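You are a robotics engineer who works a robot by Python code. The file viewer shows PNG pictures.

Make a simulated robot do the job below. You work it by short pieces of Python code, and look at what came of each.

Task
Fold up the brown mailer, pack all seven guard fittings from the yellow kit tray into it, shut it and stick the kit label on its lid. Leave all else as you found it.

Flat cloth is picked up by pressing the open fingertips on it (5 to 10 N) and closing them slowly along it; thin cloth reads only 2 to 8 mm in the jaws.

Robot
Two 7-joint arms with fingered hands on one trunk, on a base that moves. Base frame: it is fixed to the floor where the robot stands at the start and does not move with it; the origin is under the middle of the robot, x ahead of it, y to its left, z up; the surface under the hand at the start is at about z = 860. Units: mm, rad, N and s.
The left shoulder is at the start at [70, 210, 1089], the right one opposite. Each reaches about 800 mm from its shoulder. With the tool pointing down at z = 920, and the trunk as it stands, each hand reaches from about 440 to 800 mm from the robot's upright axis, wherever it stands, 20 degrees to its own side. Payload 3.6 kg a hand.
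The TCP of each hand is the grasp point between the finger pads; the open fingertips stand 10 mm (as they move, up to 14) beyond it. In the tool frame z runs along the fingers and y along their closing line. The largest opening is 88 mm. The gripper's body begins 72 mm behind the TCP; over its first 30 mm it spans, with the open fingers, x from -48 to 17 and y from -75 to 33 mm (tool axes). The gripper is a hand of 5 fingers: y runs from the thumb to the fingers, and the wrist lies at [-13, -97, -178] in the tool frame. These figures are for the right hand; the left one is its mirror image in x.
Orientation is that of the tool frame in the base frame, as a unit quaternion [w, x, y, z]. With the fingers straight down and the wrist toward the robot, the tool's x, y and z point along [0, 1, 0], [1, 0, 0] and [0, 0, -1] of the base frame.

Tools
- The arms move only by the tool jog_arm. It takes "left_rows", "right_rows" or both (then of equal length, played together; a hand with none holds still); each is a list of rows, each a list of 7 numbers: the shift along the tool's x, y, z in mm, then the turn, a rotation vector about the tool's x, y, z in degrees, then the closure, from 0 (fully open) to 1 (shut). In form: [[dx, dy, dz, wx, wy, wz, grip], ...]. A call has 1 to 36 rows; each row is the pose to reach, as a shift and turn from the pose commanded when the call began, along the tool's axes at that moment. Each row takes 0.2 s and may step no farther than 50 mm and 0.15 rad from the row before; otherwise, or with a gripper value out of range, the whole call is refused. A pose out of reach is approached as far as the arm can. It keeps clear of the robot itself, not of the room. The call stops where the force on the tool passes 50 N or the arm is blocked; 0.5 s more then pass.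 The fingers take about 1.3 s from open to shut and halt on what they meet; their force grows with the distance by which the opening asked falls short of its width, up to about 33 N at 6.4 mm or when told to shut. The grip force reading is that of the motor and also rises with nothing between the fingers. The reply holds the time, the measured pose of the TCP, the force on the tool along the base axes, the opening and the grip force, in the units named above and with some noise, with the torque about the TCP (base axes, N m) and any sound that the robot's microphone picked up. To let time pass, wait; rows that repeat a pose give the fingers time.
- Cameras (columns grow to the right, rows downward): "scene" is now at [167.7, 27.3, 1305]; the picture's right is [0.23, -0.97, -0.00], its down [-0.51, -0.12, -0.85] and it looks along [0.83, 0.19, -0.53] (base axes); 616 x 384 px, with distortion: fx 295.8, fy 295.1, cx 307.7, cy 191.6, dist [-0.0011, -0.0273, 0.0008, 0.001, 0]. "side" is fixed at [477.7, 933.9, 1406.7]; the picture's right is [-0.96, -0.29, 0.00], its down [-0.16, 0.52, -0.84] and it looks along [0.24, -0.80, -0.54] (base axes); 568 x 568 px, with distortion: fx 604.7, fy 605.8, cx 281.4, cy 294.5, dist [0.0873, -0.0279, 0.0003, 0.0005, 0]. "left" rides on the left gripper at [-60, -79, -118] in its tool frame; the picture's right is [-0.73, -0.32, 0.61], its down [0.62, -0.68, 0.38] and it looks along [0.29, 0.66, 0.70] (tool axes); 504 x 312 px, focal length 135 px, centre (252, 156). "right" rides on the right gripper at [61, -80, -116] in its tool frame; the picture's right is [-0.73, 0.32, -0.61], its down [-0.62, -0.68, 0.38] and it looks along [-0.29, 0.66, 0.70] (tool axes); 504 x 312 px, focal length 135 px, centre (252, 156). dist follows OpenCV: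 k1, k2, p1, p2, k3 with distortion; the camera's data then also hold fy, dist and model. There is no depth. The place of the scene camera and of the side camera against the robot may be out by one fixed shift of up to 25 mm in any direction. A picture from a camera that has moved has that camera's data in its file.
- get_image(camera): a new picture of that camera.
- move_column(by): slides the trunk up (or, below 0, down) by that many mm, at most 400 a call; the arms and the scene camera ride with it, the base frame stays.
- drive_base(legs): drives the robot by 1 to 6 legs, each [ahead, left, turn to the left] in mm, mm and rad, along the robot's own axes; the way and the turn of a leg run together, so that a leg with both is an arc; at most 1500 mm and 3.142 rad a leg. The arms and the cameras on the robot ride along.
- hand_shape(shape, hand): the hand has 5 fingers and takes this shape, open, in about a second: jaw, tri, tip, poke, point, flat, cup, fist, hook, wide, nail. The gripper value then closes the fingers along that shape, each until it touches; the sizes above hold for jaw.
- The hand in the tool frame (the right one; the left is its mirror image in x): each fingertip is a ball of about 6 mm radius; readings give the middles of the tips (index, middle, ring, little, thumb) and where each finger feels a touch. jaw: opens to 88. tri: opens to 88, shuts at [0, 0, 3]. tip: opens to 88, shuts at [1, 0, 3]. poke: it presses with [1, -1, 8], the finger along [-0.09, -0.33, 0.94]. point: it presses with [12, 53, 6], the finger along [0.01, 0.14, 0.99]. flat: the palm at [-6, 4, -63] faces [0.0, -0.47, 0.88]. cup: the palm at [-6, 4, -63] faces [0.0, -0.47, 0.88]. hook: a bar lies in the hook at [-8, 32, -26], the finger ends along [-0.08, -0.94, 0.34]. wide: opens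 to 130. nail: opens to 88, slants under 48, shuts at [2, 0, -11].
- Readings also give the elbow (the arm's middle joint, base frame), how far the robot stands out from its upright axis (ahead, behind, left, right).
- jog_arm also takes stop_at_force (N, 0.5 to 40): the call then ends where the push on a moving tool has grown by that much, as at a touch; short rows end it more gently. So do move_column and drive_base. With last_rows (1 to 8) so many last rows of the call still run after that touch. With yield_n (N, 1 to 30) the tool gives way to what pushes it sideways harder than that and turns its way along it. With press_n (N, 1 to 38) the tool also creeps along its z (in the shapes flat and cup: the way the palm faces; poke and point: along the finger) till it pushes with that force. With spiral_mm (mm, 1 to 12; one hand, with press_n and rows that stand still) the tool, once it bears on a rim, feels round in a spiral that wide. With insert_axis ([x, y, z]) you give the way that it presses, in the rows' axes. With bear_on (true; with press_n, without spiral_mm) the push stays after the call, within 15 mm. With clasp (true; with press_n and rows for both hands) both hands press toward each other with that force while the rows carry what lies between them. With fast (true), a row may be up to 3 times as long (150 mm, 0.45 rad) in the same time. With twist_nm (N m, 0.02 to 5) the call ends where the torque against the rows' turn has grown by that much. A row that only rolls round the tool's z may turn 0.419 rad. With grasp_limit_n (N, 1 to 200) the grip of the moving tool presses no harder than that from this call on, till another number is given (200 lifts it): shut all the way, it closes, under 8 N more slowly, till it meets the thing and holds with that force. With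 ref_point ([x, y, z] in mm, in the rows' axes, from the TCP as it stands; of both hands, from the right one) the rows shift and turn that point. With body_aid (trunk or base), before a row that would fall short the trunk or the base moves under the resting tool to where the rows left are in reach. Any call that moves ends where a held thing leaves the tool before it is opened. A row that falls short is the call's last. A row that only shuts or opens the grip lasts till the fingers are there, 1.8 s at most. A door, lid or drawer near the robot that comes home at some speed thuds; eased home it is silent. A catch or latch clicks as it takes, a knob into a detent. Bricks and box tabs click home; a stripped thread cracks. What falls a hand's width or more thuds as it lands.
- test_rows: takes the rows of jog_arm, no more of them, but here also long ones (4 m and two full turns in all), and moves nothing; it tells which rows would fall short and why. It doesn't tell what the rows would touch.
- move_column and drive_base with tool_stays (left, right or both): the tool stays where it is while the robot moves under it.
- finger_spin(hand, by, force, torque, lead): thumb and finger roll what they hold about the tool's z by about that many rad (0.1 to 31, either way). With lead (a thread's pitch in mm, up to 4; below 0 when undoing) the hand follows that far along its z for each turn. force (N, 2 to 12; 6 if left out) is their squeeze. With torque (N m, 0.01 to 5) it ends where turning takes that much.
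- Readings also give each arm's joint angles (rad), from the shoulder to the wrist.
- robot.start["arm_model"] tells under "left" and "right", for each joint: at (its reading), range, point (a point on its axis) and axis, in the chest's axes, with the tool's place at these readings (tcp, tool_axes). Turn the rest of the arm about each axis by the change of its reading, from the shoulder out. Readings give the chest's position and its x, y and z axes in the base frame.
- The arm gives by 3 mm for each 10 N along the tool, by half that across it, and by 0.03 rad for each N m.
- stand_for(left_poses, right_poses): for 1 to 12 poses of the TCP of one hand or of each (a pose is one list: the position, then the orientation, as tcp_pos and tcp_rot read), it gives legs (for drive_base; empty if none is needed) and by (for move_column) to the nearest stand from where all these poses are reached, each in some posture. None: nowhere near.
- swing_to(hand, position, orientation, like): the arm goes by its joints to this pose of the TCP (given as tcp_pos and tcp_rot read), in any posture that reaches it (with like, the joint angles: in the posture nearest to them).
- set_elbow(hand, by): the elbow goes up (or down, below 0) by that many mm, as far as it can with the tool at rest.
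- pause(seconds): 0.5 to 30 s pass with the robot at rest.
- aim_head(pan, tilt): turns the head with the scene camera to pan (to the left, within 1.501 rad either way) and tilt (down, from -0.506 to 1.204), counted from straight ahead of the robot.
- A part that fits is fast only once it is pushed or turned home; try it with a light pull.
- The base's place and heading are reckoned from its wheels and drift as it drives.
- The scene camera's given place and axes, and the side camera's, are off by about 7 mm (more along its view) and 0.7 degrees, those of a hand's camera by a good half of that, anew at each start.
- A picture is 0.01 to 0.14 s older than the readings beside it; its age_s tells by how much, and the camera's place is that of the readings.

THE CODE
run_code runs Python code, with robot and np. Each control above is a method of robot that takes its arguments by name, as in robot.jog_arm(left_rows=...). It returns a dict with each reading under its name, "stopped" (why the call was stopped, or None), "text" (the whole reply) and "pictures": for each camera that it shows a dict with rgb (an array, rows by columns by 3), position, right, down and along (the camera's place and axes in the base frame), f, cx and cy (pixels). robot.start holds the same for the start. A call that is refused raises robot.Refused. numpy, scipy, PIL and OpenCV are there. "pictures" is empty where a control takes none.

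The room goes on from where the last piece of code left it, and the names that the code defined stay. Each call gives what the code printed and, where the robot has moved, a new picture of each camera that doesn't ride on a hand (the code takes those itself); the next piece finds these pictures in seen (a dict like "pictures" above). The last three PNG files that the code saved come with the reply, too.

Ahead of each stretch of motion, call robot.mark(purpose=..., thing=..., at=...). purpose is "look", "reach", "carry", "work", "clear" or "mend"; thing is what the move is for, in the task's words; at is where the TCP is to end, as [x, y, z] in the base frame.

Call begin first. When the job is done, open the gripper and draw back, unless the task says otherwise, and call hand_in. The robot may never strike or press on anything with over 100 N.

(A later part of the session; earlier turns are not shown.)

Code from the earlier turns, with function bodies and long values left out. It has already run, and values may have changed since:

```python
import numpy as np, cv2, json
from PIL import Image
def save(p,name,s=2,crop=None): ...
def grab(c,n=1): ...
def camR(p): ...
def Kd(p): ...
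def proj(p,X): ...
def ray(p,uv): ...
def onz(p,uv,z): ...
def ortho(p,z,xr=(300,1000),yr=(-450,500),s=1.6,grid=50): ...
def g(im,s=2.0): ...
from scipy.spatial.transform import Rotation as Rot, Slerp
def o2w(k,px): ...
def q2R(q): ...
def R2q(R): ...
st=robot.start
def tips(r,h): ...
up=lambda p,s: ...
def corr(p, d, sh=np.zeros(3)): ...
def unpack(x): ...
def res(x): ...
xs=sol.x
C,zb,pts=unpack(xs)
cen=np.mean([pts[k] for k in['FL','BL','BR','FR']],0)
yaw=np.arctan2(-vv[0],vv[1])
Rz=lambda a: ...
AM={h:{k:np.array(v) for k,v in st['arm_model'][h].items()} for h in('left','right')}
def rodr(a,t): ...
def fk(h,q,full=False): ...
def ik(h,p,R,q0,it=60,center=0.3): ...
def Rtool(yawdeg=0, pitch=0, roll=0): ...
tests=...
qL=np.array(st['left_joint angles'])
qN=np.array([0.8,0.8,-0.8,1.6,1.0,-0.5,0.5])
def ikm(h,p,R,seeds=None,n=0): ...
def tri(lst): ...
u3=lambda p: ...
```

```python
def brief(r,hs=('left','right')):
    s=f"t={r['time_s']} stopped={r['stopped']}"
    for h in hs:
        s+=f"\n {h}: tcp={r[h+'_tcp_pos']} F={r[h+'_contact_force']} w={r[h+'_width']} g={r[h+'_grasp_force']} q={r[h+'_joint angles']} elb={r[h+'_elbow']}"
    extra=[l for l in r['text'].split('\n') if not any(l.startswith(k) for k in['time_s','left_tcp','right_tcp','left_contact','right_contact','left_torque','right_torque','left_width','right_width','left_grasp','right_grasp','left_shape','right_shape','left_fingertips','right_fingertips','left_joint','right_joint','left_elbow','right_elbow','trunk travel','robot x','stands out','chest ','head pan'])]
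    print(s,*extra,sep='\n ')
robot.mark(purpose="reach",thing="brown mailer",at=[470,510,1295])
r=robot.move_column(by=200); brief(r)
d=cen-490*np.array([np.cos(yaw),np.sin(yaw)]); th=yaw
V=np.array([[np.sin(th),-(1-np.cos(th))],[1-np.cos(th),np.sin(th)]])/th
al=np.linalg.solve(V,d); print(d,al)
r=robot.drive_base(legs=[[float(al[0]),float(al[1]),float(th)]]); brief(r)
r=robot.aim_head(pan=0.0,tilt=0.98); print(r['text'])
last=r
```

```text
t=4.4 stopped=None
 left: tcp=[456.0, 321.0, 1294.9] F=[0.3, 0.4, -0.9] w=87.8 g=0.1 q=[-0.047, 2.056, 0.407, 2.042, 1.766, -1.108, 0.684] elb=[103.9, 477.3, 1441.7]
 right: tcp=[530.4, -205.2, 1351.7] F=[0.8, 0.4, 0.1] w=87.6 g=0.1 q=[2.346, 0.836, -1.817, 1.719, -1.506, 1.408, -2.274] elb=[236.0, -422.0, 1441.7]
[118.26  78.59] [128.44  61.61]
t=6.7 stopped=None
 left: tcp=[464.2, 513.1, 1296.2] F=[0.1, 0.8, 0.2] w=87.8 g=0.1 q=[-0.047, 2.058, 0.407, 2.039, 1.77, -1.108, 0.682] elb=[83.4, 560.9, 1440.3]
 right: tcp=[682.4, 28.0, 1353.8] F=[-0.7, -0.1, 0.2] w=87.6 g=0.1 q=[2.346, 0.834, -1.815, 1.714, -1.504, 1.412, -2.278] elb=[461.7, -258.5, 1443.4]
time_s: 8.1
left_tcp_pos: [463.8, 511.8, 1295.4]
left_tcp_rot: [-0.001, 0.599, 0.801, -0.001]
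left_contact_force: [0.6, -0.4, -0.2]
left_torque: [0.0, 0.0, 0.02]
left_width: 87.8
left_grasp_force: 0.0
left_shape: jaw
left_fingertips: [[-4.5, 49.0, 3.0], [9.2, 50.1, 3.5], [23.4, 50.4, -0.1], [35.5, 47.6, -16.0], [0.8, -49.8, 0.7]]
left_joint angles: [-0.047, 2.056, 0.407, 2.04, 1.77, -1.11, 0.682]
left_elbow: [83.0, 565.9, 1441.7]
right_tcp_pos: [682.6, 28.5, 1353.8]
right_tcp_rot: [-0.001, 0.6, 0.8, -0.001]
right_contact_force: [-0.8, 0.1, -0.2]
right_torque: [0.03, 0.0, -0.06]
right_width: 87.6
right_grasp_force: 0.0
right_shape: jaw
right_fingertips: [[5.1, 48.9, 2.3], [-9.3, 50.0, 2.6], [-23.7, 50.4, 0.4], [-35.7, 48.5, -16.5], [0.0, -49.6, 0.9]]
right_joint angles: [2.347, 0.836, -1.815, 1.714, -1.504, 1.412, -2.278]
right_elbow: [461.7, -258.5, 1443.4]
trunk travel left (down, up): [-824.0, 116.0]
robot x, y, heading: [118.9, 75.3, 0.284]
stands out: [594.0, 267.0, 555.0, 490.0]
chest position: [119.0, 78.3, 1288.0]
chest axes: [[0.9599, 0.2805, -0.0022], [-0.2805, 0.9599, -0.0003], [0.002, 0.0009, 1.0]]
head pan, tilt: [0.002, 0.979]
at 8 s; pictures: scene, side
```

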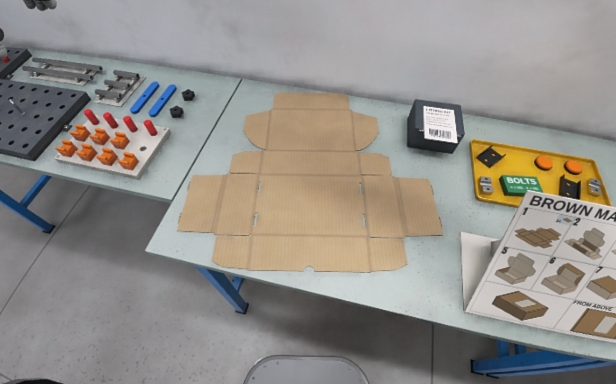

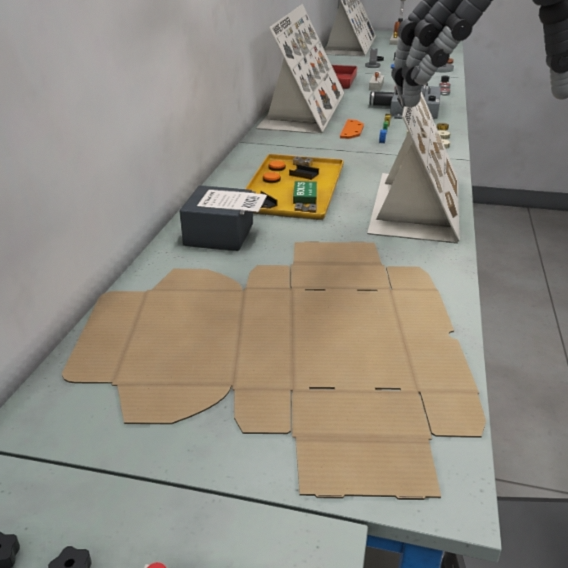

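```python
CAL={'scene':(xs[0:6],xs[24:27]),'side':(xs[6:12],xs[27:30]),'left':(xs[12:18],np.zeros(3)),'right':(xs[18:24],np.zeros(3))}
def cam(c,n=2):
    p=grab(c,n); q=corr(p,*CAL[c]); q['raw']=p; return q
BOX=dict(o=np.r_[cen,zb],yaw=yaw)
def b2w(X): return np.asarray(X,float)@Rz(BOX['yaw']).T+BOX['o']
def w2b(X): return (np.asarray(X,float)-BOX['o'])@Rz(BOX['yaw'])
def orthoB(p,z=0,ur=(-200,420),vr=(-330,330),s=2.2,grid=50):
    us=np.arange(ur[1],ur[0],-1/s); vs=np.arange(vr[1],vr[0],-1/s)
    X,Y=np.meshgrid(us,vs,indexing='ij')
    uv=np.nan_to_num(proj(p,b2w(np.stack([X,Y,np.full_like(X,z)],-1))),nan=-10).astype(np.float32)
    im=cv2.remap(p['rgb'],uv[...,0],uv[...,1],cv2.INTER_CUBIC)
    if grid:
        for x in range(int(np.ceil(ur[0]/grid)*grid),int(ur[1]),grid):
            r=int(round((ur[1]-x)*s)); im[r:r+1,::4]=(0,0,255); cv2.putText(im,str(x),(2,r-2),0,0.45,(255,0,0),1)
        for y in range(int(np.ceil(vr[0]/grid)*grid),int(vr[1]),grid):
            c=int(round((vr[1]-y)*s)); im[::4,c:c+1]=(0,0,255); cv2.putText(im,str(y),(c+2,12),0,0.45,(255,0,0),1)
    return im
S2=cam('scene',6); D2=cam('side',4); L2=cam('left',4); R2=cam('right',4)
Image.fromarray(orthoB(S2)).save('a.png'); Image.fromarray(orthoB(D2)).save('b.png'); save(S2,'c.png',7,(390,80,616,240))
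```

```text
at 8 s; pictures: a.png, b.png, c.png
```

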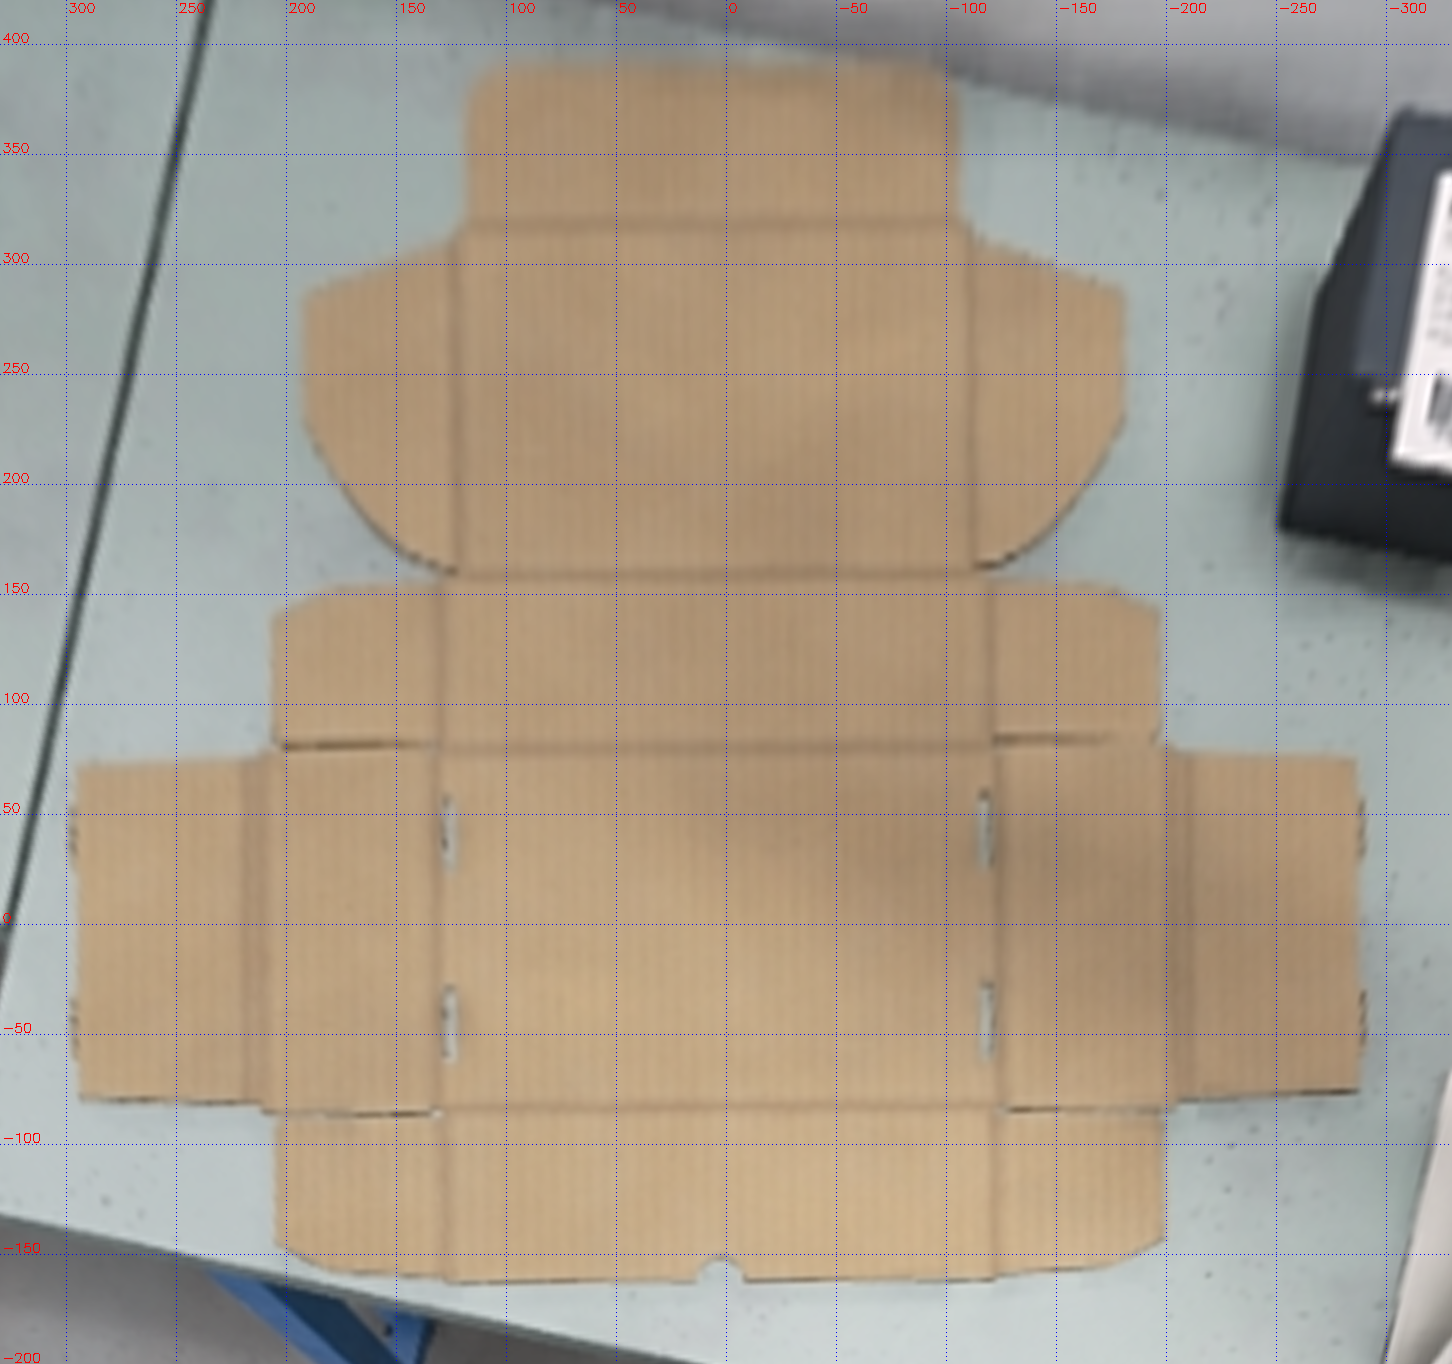

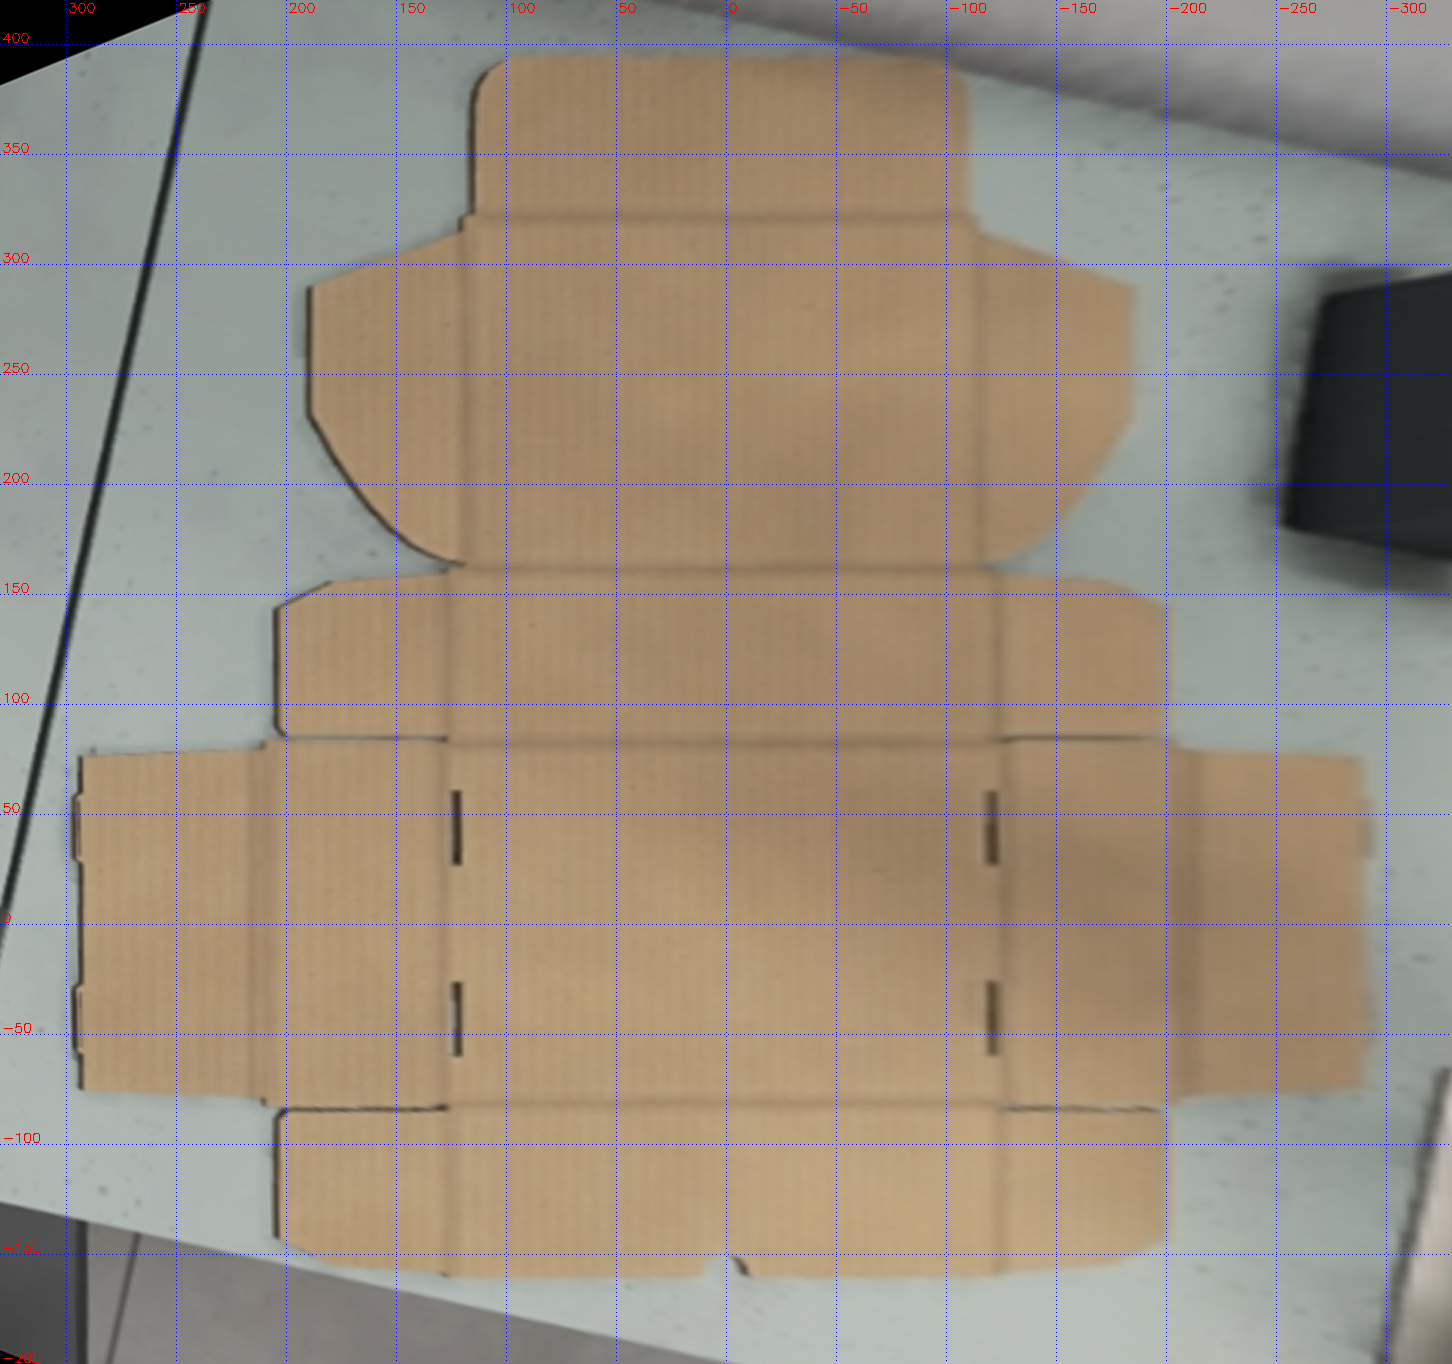

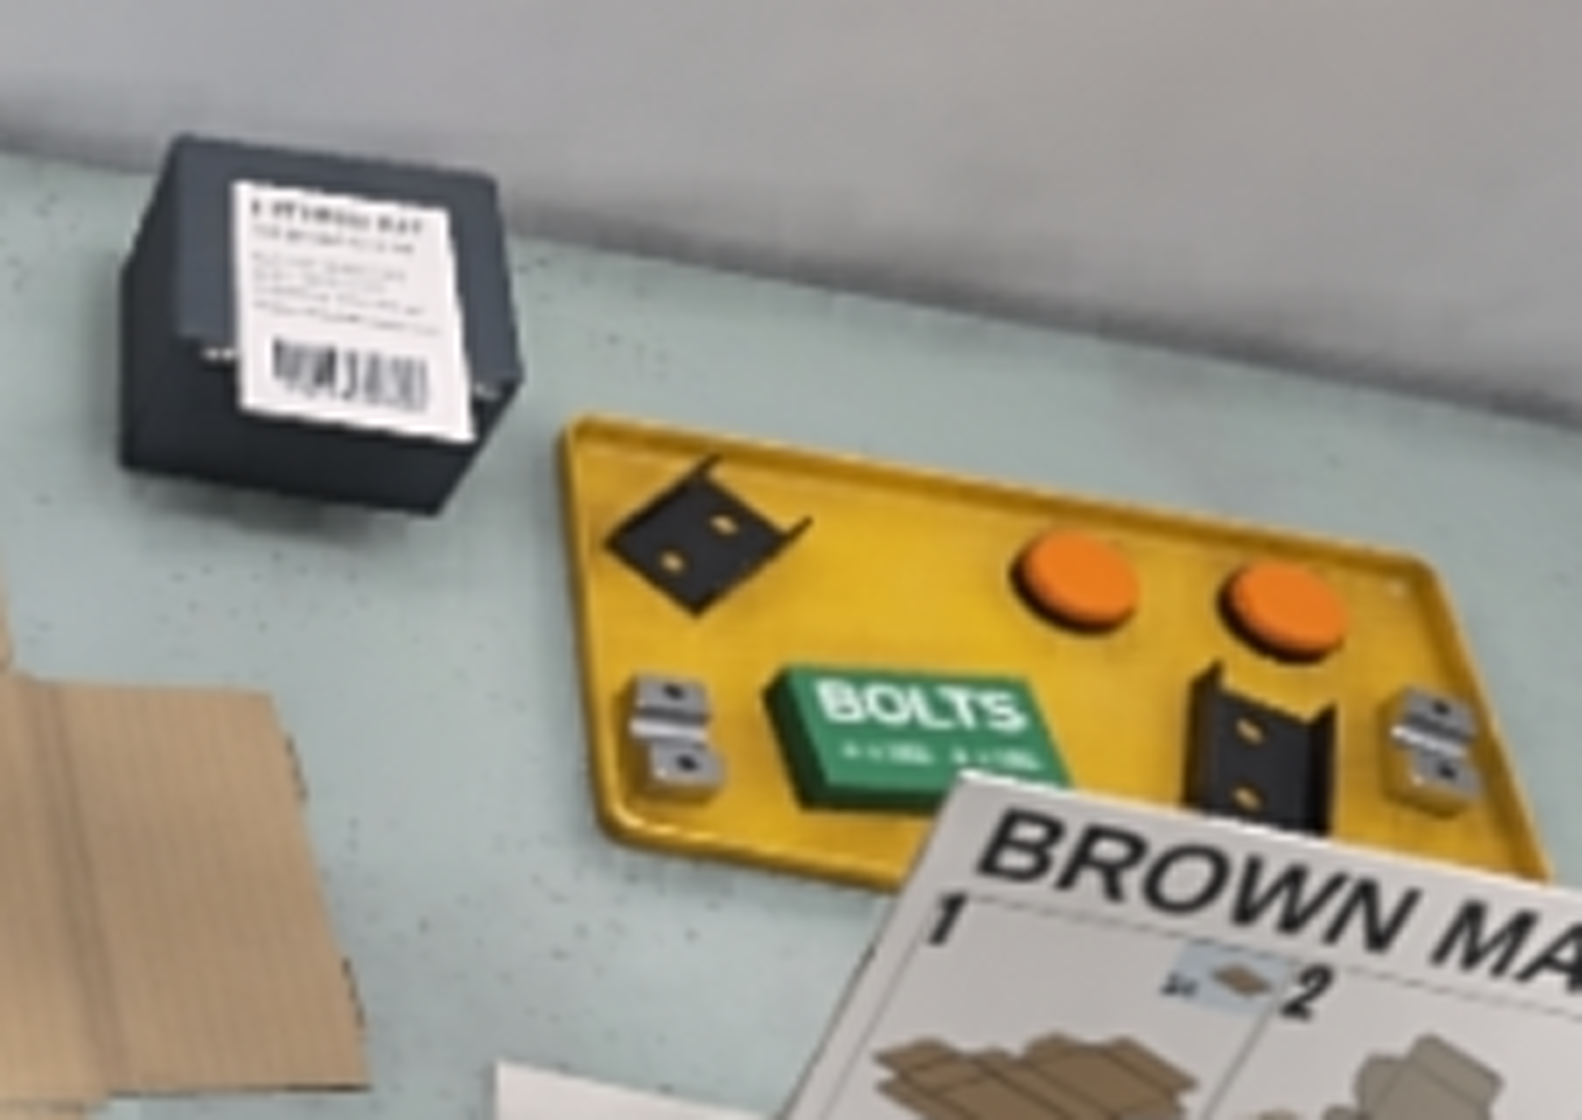

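```python
# fold model ------------------------------------------------
def rotl(P,p0,ax,deg): return (P-p0)@rodr(np.array(ax,float),np.radians(deg)).T+p0
def poly(l): return np.array([[a,b,0.] for a,b in l])
def model(A):
    A={**dict(F=0,B=0,lid=0,tuck=0,eFL=0,eFR=0,eBL=0,eBR=0,oL=0,oR=0,iL=0,iR=0,dL=0,dR=0),**A}; M={}
    M['base']=poly([(-82,127),(82,127),(82,-127),(-82,-127)])
    fF=lambda P:rotl(P,np.array([-82,0,0]),[0,1,0],A['F']); fB=lambda P:rotl(P,np.array([82,0,0]),[0,-1,0],A['B'])
    fl=lambda P:fB(rotl(P,np.array([161,0,0]),[0,-1,0],A['lid']))
    M['F']=fF(poly([(-82,125),(-160,125),(-160,11),(-151,0),(-160,-11),(-160,-125),(-82,-125)])); M['B']=fB(poly([(82,125),(161,125),(161,-125),(82,-125)]))
    M['lid']=fl(poly([(161,117),(321,117),(321,-117),(161,-117)]))
    M['tuck']=fl(rotl(poly([(321,112),(378,112),(390,108),(394,97),(394,-97),(390,-108),(378,-112),(321,-112)]),np.array([321,0,0]),[0,-1,0],A['tuck']))
    for s,n in((1,'L'),(-1,'R')):
        m=np.array([1,s,1]);ax=[s,0,0]
        e=poly([(85,124.5),(85,202),(144,202),(156,178),(159,124.5)])
        M['eB'+n]=fB(rotl(e*m,np.array([0,124.5*s,0]),ax,A['eB'+n])); M['eF'+n]=fF(rotl(e*m*[-1,1,1],np.array([0,124.5*s,0]),ax,A['eF'+n]))
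        fo=lambda P:rotl(P,np.array([0,127*s,0]),ax,A['o'+n])
        M['o'+n]=fo(poly([(-83,127),(-83,206),(83,206),(83,127)])*m)
        i=poly([(-80,214),(-76,291),(-58,291),(-57,295),(-30,295),(-29,291),(29,291),(30,295),(57,295),(58,291),(76,291),(80,214)])*m
        M['i'+n]=fo(rotl(rotl(i,np.array([0,214*s,0]),ax,A['i'+n]/2),np.array([0,206*s,0]),ax,A['i'+n]/2))
        M['d'+n]=fl(rotl(poly([(163,117),(166,131),(177,148),(200,168),(231,187),(290,187),(314,117)])*m,np.array([0,117*s,0]),ax,A['d'+n]))
    return M
def overlay(p,name,A=None,s=3,crop=None,pts=None,only=None):
    crop=crop or (0,0,p['rgb'].shape[1],p['rgb'].shape[0])
    im=cv2.resize(np.ascontiguousarray(p['rgb'][crop[1]:crop[3],crop[0]:crop[2]]),None,fx=s,fy=s,interpolation=cv2.INTER_CUBIC)
    T=lambda X:(proj(p,X)-crop[:2]+0.5)*s-0.5
    if A is not None:
        for k,Pn in model(A).items():
            if only and k not in only: continue
            uv=T(b2w(Pn))
            if np.isfinite(uv).all(): cv2.polylines(im,[np.int32(uv*16)],True,(0,60,255),1,cv2.LINE_AA,4)
    if pts is not None:
        for uv in T(np.array(pts)):
            if np.isfinite(uv).all(): cv2.circle(im,tuple(np.int32(uv*16)),3*16,(255,0,0),1,cv2.LINE_AA,4)
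    if name: Image.fromarray(im).save(name)
    return im
# motion helpers -------------------------------------------
CMD={}
def meas(r,h): return np.array(r[h+'_tcp_pos'],float),q2R(r[h+'_tcp_rot'])
def sync(r,hs=('left','right')):
    for h in hs:
        p,R=meas(r,h); F=R.T@np.array(r[h+'_contact_force'])
        if np.linalg.norm(F)<2.5: F*=0
        CMD[h]=(p-R@(F*[.15,.15,.3]),R)
GR={'left':0.,'right':0.}
def Pb(p,R,off=(0,0,0)):  # box-frame pose of the tool point off -> base frame TCP pose
    Rw=Rz(BOX['yaw'])@R; return b2w(p)-Rw@np.array(off,float),Rw
def torows(h,poses):
    p0,R0=CMD[h]
    return [[float(x) for x in np.r_[R0.T@(p-p0),np.degrees(Rot.from_matrix(R0.T@R).as_rotvec()),np.clip(g,0,1)]] for p,R,g in poses]
def path(h,wps,n=None,v=35,w=0.11,smooth=True,ease=True,start=None):
    # wps: list of (p,R,grip); a flowing path from the commanded pose through them
    from scipy.interpolate import PchipInterpolator
    W=[start or (*CMD[h],GR[h])]+list(wps)
    d=[max(np.linalg.norm(b[0]-a[0])/v,Rot.from_matrix(a[1].T@b[1]).magnitude()/w,abs(b[2]-a[2])/0.2,1e-3) for a,b in zip(W,W[1:])]
    t=np.r_[0,np.cumsum(d)]
    Pp=np.array([x[0] for x in W]); sl=Slerp(t,Rot.from_matrix([x[1] for x in W]))
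    f=PchipInterpolator(t,Pp) if smooth and len(W)>2 else (lambda s:np.array([np.interp(s,t,Pp[:,i]) for i in range(3)]))
    if n is None: n=int(np.ceil(t[-1]))+(2 if ease else 0)
    if ease and n>3:
        wt=np.ones(n); wt[0]=wt[-1]=0.35; wt[1]=wt[-2]=0.75
    else: wt=np.ones(n)
    s=np.clip(np.cumsum(wt)/wt.sum()*t[-1],0,t[-1])
    return [(f(x),sl(x).as_matrix(),np.interp(x,t,[y[2] for y in W])) for x in s]
LOG=[]
def go(left=None,right=None,test=False,quiet=False,**kw):
    global last
    a={}; D={'left':left,'right':right}; n=max(len(x) for x in D.values() if x)
    for h,x in D.items():
        if x: D[h]=x=list(x)+[x[-1]]*(n-len(x)); a[h+'_rows']=torows(h,x)
    if test:
        r=robot.test_rows(**a); print(r['text']); return r
    r=robot.jog_arm(**a,**kw); last=r; LOG.append(r)
    for h,x in D.items():
        if x:
            GR[h]=float(x[-1][2])
            if r['stopped'] or any(k in kw for k in('press_n','yield_n')) or 'short' in r['text']: sync(r,[h])
            else: CMD[h]=(x[-1][0],x[-1][1])
    if not quiet: rep(r,[h for h in D if D[h]])
    return r
def rep(r,hs=('left','right')):
    brief(r,())
    for h in hs:
        p,R=meas(r,h); T=w2b(tips(r,h))
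        print(f" {h}: tcpB={w2b(p)} cmdB={w2b(CMD[h][0])} F_B={np.array(r[h+'_contact_force'])@Rz(BOX['yaw'])} w={r[h+'_width']} g={r[h+'_grasp_force']}\n   idx={T[0]} mid={T[1]} thumb={T[4]} q={r[h+'_joint angles']} elb={r[h+'_elbow']}")
sync(last)
BOX['o']=BOX['o']+Rz(yaw)@[-1.2,3.0,0]; BOX['yaw']=yaw+0.004
wl=[(*Pb([-140,70,60],Rtool(-10,10)),0.5)]; wr=[(*Pb([10,-50,40],Rtool(40)),0.6)]
pl=path('left',wl);pr=path('right',wr,n=len(pl)); print(len(pl))
r=go(pl,pr,test=True); print(r.keys())
def toChest(p,R,r=None):
    r=r or last; Rc=np.array(r['chest axes']).T; return Rc.T@(p-np.array(r['chest position'])),Rc.T@R
for h,w_ in(('left',wl),('right',wr)):
    rs=np.random.RandomState(1);lo,hi=AM[h]['range'].T
    for i in range(14):
        q,e,m,Pj=ik(h,*toChest(*w_[0][:2]),lo+(hi-lo)*rs.uniform(.15,.85,7),center=0.1)
        if e<1: print(h,q,round(m,2),Pj[3])
```

```text
16
left hand would fall short: row 7, 8, 9, 10, 11, 12, 13, 14, 15, 16 (row 7: joint 4 at its end (1 is at the shoulder); short by 12.0 mm and 0.017 rad; another posture of the arm reaches the last pose; with body_aid the robot looks for a place from which the rows are in reach)
left fingertips at the last pose, as now bent (base frame): [[482.0, 244.0, 929.0], [482.0, 258.0, 928.0], [480.0, 272.0, 931.0], [474.0, 284.0, 947.0], [384.0, 239.0, 913.0]]
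right fingertips at the last pose, as now bent (base frame): [[633.0, 214.0, 900.0], [646.0, 207.0, 899.0], [657.0, 199.0, 902.0], [667.0, 190.0, 918.0], [583.0, 129.0, 901.0]]
dict_keys(['stopped', 'text', 'left hand would fall short', 'left fingertips at the last pose, as now bent (base frame)', 'right fingertips at the last pose, as now bent (base frame)', 'pictures'])
left [-0.22  0.37 -0.67  2.36 -0.31 -1.27  0.6 ] 0.14 [  27.    302.83 -290.54]
left [-0.26  0.31 -0.62  2.36 -0.31 -1.25  0.52] 0.15 [  13.41  286.93 -292.95]
left [-0.45 -0.03 -0.41  2.36 -0.3  -1.12  0.11] 0.15 [ -42.    190.37 -286.88]
left [-0.39  0.11 -0.48  2.36 -0.31 -1.17  0.28] 0.15 [ -23.99  230.15 -293.07]
left [-0.41  0.07 -0.46  2.36 -0.31 -1.16  0.23] 0.15 [ -29.32  219.68 -291.89]
left [-0.11  0.48 -0.78  2.36 -0.3  -1.32  0.75] 0.1 [  57.62  332.59 -282.04]
right [ 0.7   0.57 -1.11  1.75  0.65 -0.99  0.36] 0.42 [ 254.51 -353.54 -198.93]
right [ 0.54  0.47 -0.87  1.75  0.6  -1.1   0.19] 0.32 [ 229.19 -330.4  -233.37]
right [ 0.74  0.58 -1.15  1.75  0.66 -0.97  0.39] 0.44 [ 258.9  -356.51 -192.5 ]
right [ 0.26  0.11 -0.39  1.75  0.37 -1.32 -0.26] 0.09 [ 173.87 -232.65 -288.28]
right [ 0.5   0.44 -0.81  1.75  0.58 -1.13  0.14] 0.29 [ 222.12 -321.99 -242.15]
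right [ 0.73  0.58 -1.14  1.75  0.66 -0.98  0.38] 0.44 [ 257.74 -355.76 -194.22]
right [ 1.43  0.55 -2.08  1.75  0.65 -0.58  1.09] 0.49 [ 337.8  -349.75  -51.17]
right [ 0.42  0.36 -0.69  1.75  0.53 -1.18  0.04] 0.23 [ 208.05 -302.38 -258.38]
at 8 s; pictures: scene, side
```

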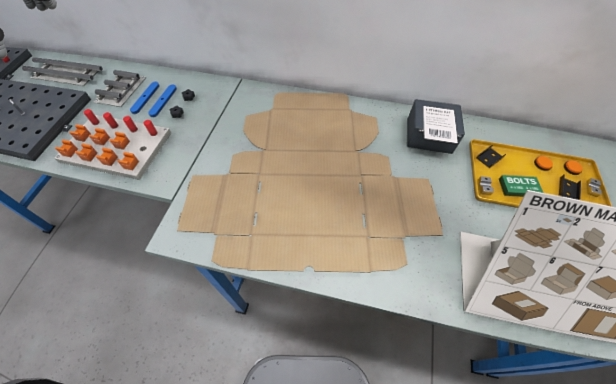

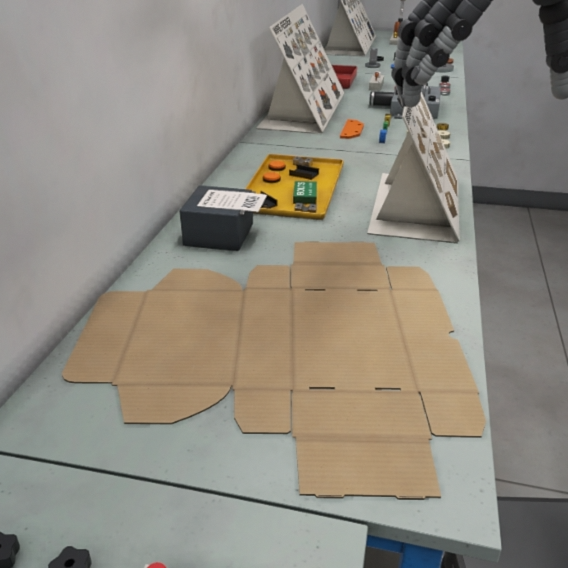

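```python
wl=[(*Pb([-20,170,230],Rtool(-15,5)),0.3),(*Pb([-95,70,90],Rtool(-12,10)),0.5),(*Pb([-140,45,25],Rtool(-10,10)),0.5)]
pl=path('left',wl);print(len(pl))
r=go(pl,None,test=True)
pl2=pl+[(*Pb([-140,45,5],Rtool(-10,10)),0.5),(*Pb([-115,45,55],Rtool(-10,10)),0.5),(*Pb([-65,45,70],Rtool(-10,10)),0.5),(*Pb([-25,45,55],Rtool(-10,10)),0.5)]
r=go(pl2,None,test=True)
```

```text
17
left hand would fall short: row 12, 13, 14, 15, 16, 17 (row 12: joint 1, 2 at its end (1 is at the shoulder); short by 20.0 mm and 0.017 rad; another posture of the arm reaches the last pose; with body_aid the robot looks for a place from which the rows are in reach)
left fingertips at the last pose, as now bent (base frame): [[489.0, 220.0, 894.0], [489.0, 234.0, 893.0], [487.0, 248.0, 896.0], [481.0, 260.0, 912.0], [391.0, 215.0, 878.0]]
left hand would fall short: row 12, 13, 14, 15, 16, 17, 18, 19, 20, 21 (row 12: joint 1, 2 at its end (1 is at the shoulder); short by 20.0 mm and 0.017 rad; another posture of the arm reaches the last pose; with body_aid the robot looks for a place from which the rows are in reach)
left fingertips at the last pose, as now bent (base frame): [[599.0, 252.0, 924.0], [599.0, 266.0, 923.0], [597.0, 280.0, 926.0], [591.0, 292.0, 942.0], [502.0, 247.0, 908.0]]
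at 8 s; pictures: scene, side
```

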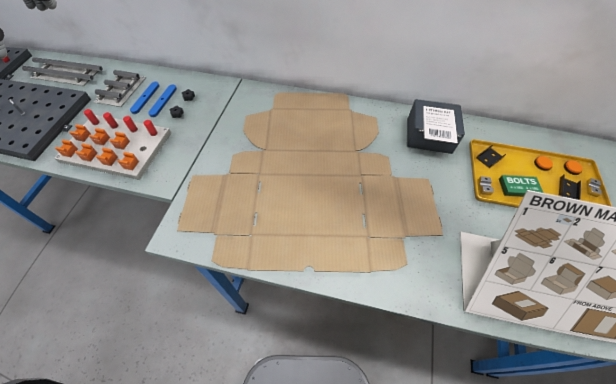

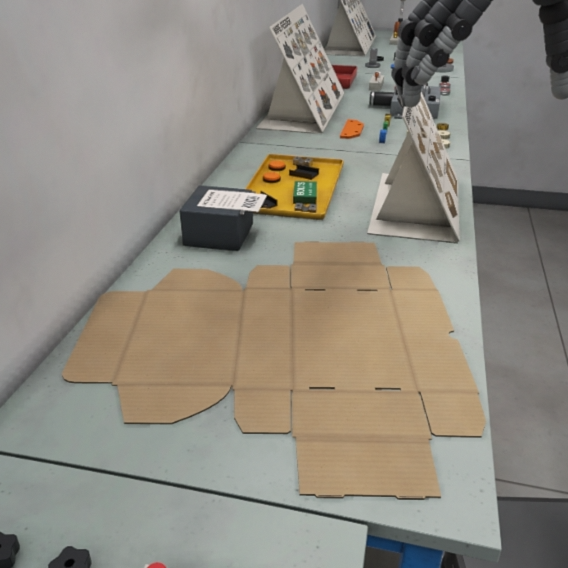

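```python
robot.mark(purpose="reach",thing="brown mailer, front wall",at=[float(x) for x in b2w([-140,45,20])])
r=robot.hand_shape(shape='nail',hand='left'); print(r['left_fingertips'],r['left_width'])
p,R=Pb([-115,50,85],Rtool(-10,10))
r=robot.swing_to(hand='left',position=[float(x) for x in p],orientation=[float(x) for x in R2q(R)],like=[-0.05,0.45,-0.75,2.25,-0.2,-1.25,0.6])
last=r; sync(r); rep(r)
```

```text
[[-0.1, 48.7, 2.0], [7.4, -3.1, -38.2], [21.6, -6.1, -43.5], [30.8, -8.2, -46.0], [0.8, -49.8, 0.7]] 88.4
t=12.9 stopped=None
 left: tcpB=[-114.79   48.95   85.11] cmdB=[-114.79   48.95   85.11] F_B=[-0.15 -0.16 -0.9 ] w=88.4 g=0.0
   idx=[-67.24  40.25  91.32] mid=[-122.72   57.35  123.6 ] thumb=[-162.84   58.46   76.05] q=[-0.113, 0.255, -0.67, 2.344, -0.283, -1.386, 0.517] elb=[94.5, 353.4, 985.1]
 right: tcpB=[  39.43 -208.15  492.11] cmdB=[  39.43 -208.15  492.11] F_B=[ 0.07 -0.12  0.3 ] w=87.6 g=0.2
   idx=[  88.32 -202.99  489.71] mid=[  89.44 -217.38  489.36] thumb=[ -10.17 -208.21  491.33] q=[2.347, 0.834, -1.819, 1.714, -1.503, 1.41, -2.278] elb=[461.7, -258.5, 1443.4]
at 13 s; pictures: scene, side
```

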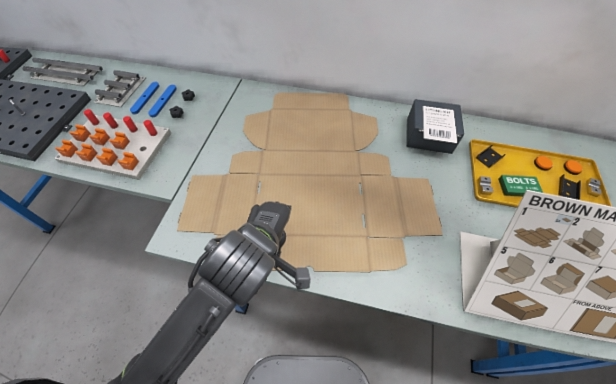

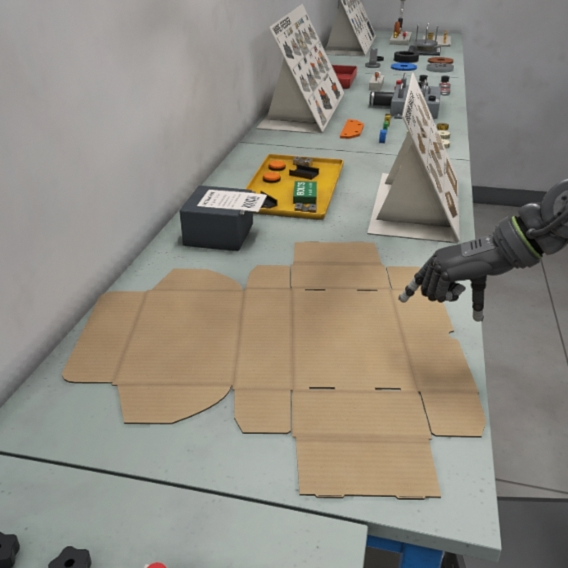

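```python
wl=[(*Pb([-145,45,25],Rtool(-10,10)),0.56)]
wr=[(*Pb([25,-110,170],Rtool(28)),0.4),(*Pb([15,-55,25],Rtool(40)),0.6)]
pr=path('right',wr);pl=path('left',wl,n=len(pr)); print(len(pl))
robot.mark(purpose="reach",thing="brown mailer, base and front wall",at=[float(x) for x in wl[-1][0]])
t=go(pl,pr,test=True)
if 'short' not in t['text']:
    r=go(pl,pr); print(r['left_fingertips'],r['right_fingertips'])
    D=cam('side',5);L=cam('left',5);S_=cam('scene',4)
    tp=np.vstack([tips(r,'left')[[0,4]],tips(r,'right')[[0,1,2,4]]])
    overlay(D,'a.png',{},7,(300,200,530,400),tp); overlay(L,'b.png',{},3,None,tp); overlay(cam('right',4),'c.png',{},3,None,tp)
```

```text
17
every row is in reach
left fingertips at the last pose, as now bent (base frame): [[484.0, 225.0, 893.0], [425.0, 225.0, 924.0], [419.0, 239.0, 931.0], [416.0, 249.0, 936.0], [387.0, 214.0, 876.0]]
right fingertips at the last pose, as now bent (base frame): [[639.0, 211.0, 884.0], [651.0, 204.0, 884.0], [663.0, 196.0, 887.0], [673.0, 187.0, 903.0], [588.0, 125.0, 886.0]]
t=17.3 stopped=None
 left joints allow a turn about the tool's z of: [5.236, -0.698]
 right joints allow a turn about the tool's z of: [2.443, -0.349]
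 left: tcpB=[-144.9    46.76   25.31] cmdB=[-145.   45.   25.] F_B=[ 0.14 -0.25  0.5 ] w=40.4 g=0.0
   idx=[-121.66   41.81   40.23] mid=[-153.24   55.09   63.73] thumb=[-172.25   49.82   31.25] q=[-0.278, 0.274, -0.693, 2.236, -0.426, -1.152, 0.604] elb=[46.7, 343.6, 993.4]
 right: tcpB=[ 14.47 -55.64  25.41] cmdB=[ 15. -55.  25.] F_B=[ 0.88 -0.57  0.5 ] w=36.0 g=0.1
   idx=[ 29.   -36.87  21.81] mid=[ 39.02 -47.01  21.29] thumb=[ -4.23 -70.85  24.21] q=[1.447, 0.522, -2.147, 1.7, -2.529, 0.522, -1.986] elb=[543.8, -155.4, 1239.7]
[[-0.9, 26.0, -10.5], [6.9, -2.7, -39.5], [20.6, -5.9, -45.9], [29.6, -6.7, -51.3], [-1.6, -26.0, -10.7]] [[5.1, 23.2, 3.5], [-9.1, 24.4, 4.0], [-22.8, 25.2, -0.3], [-36.6, 25.9, -10.1], [0.3, -24.1, 1.3]]
at 17 s; pictures: scene, side, a.png, b.png, c.png
```

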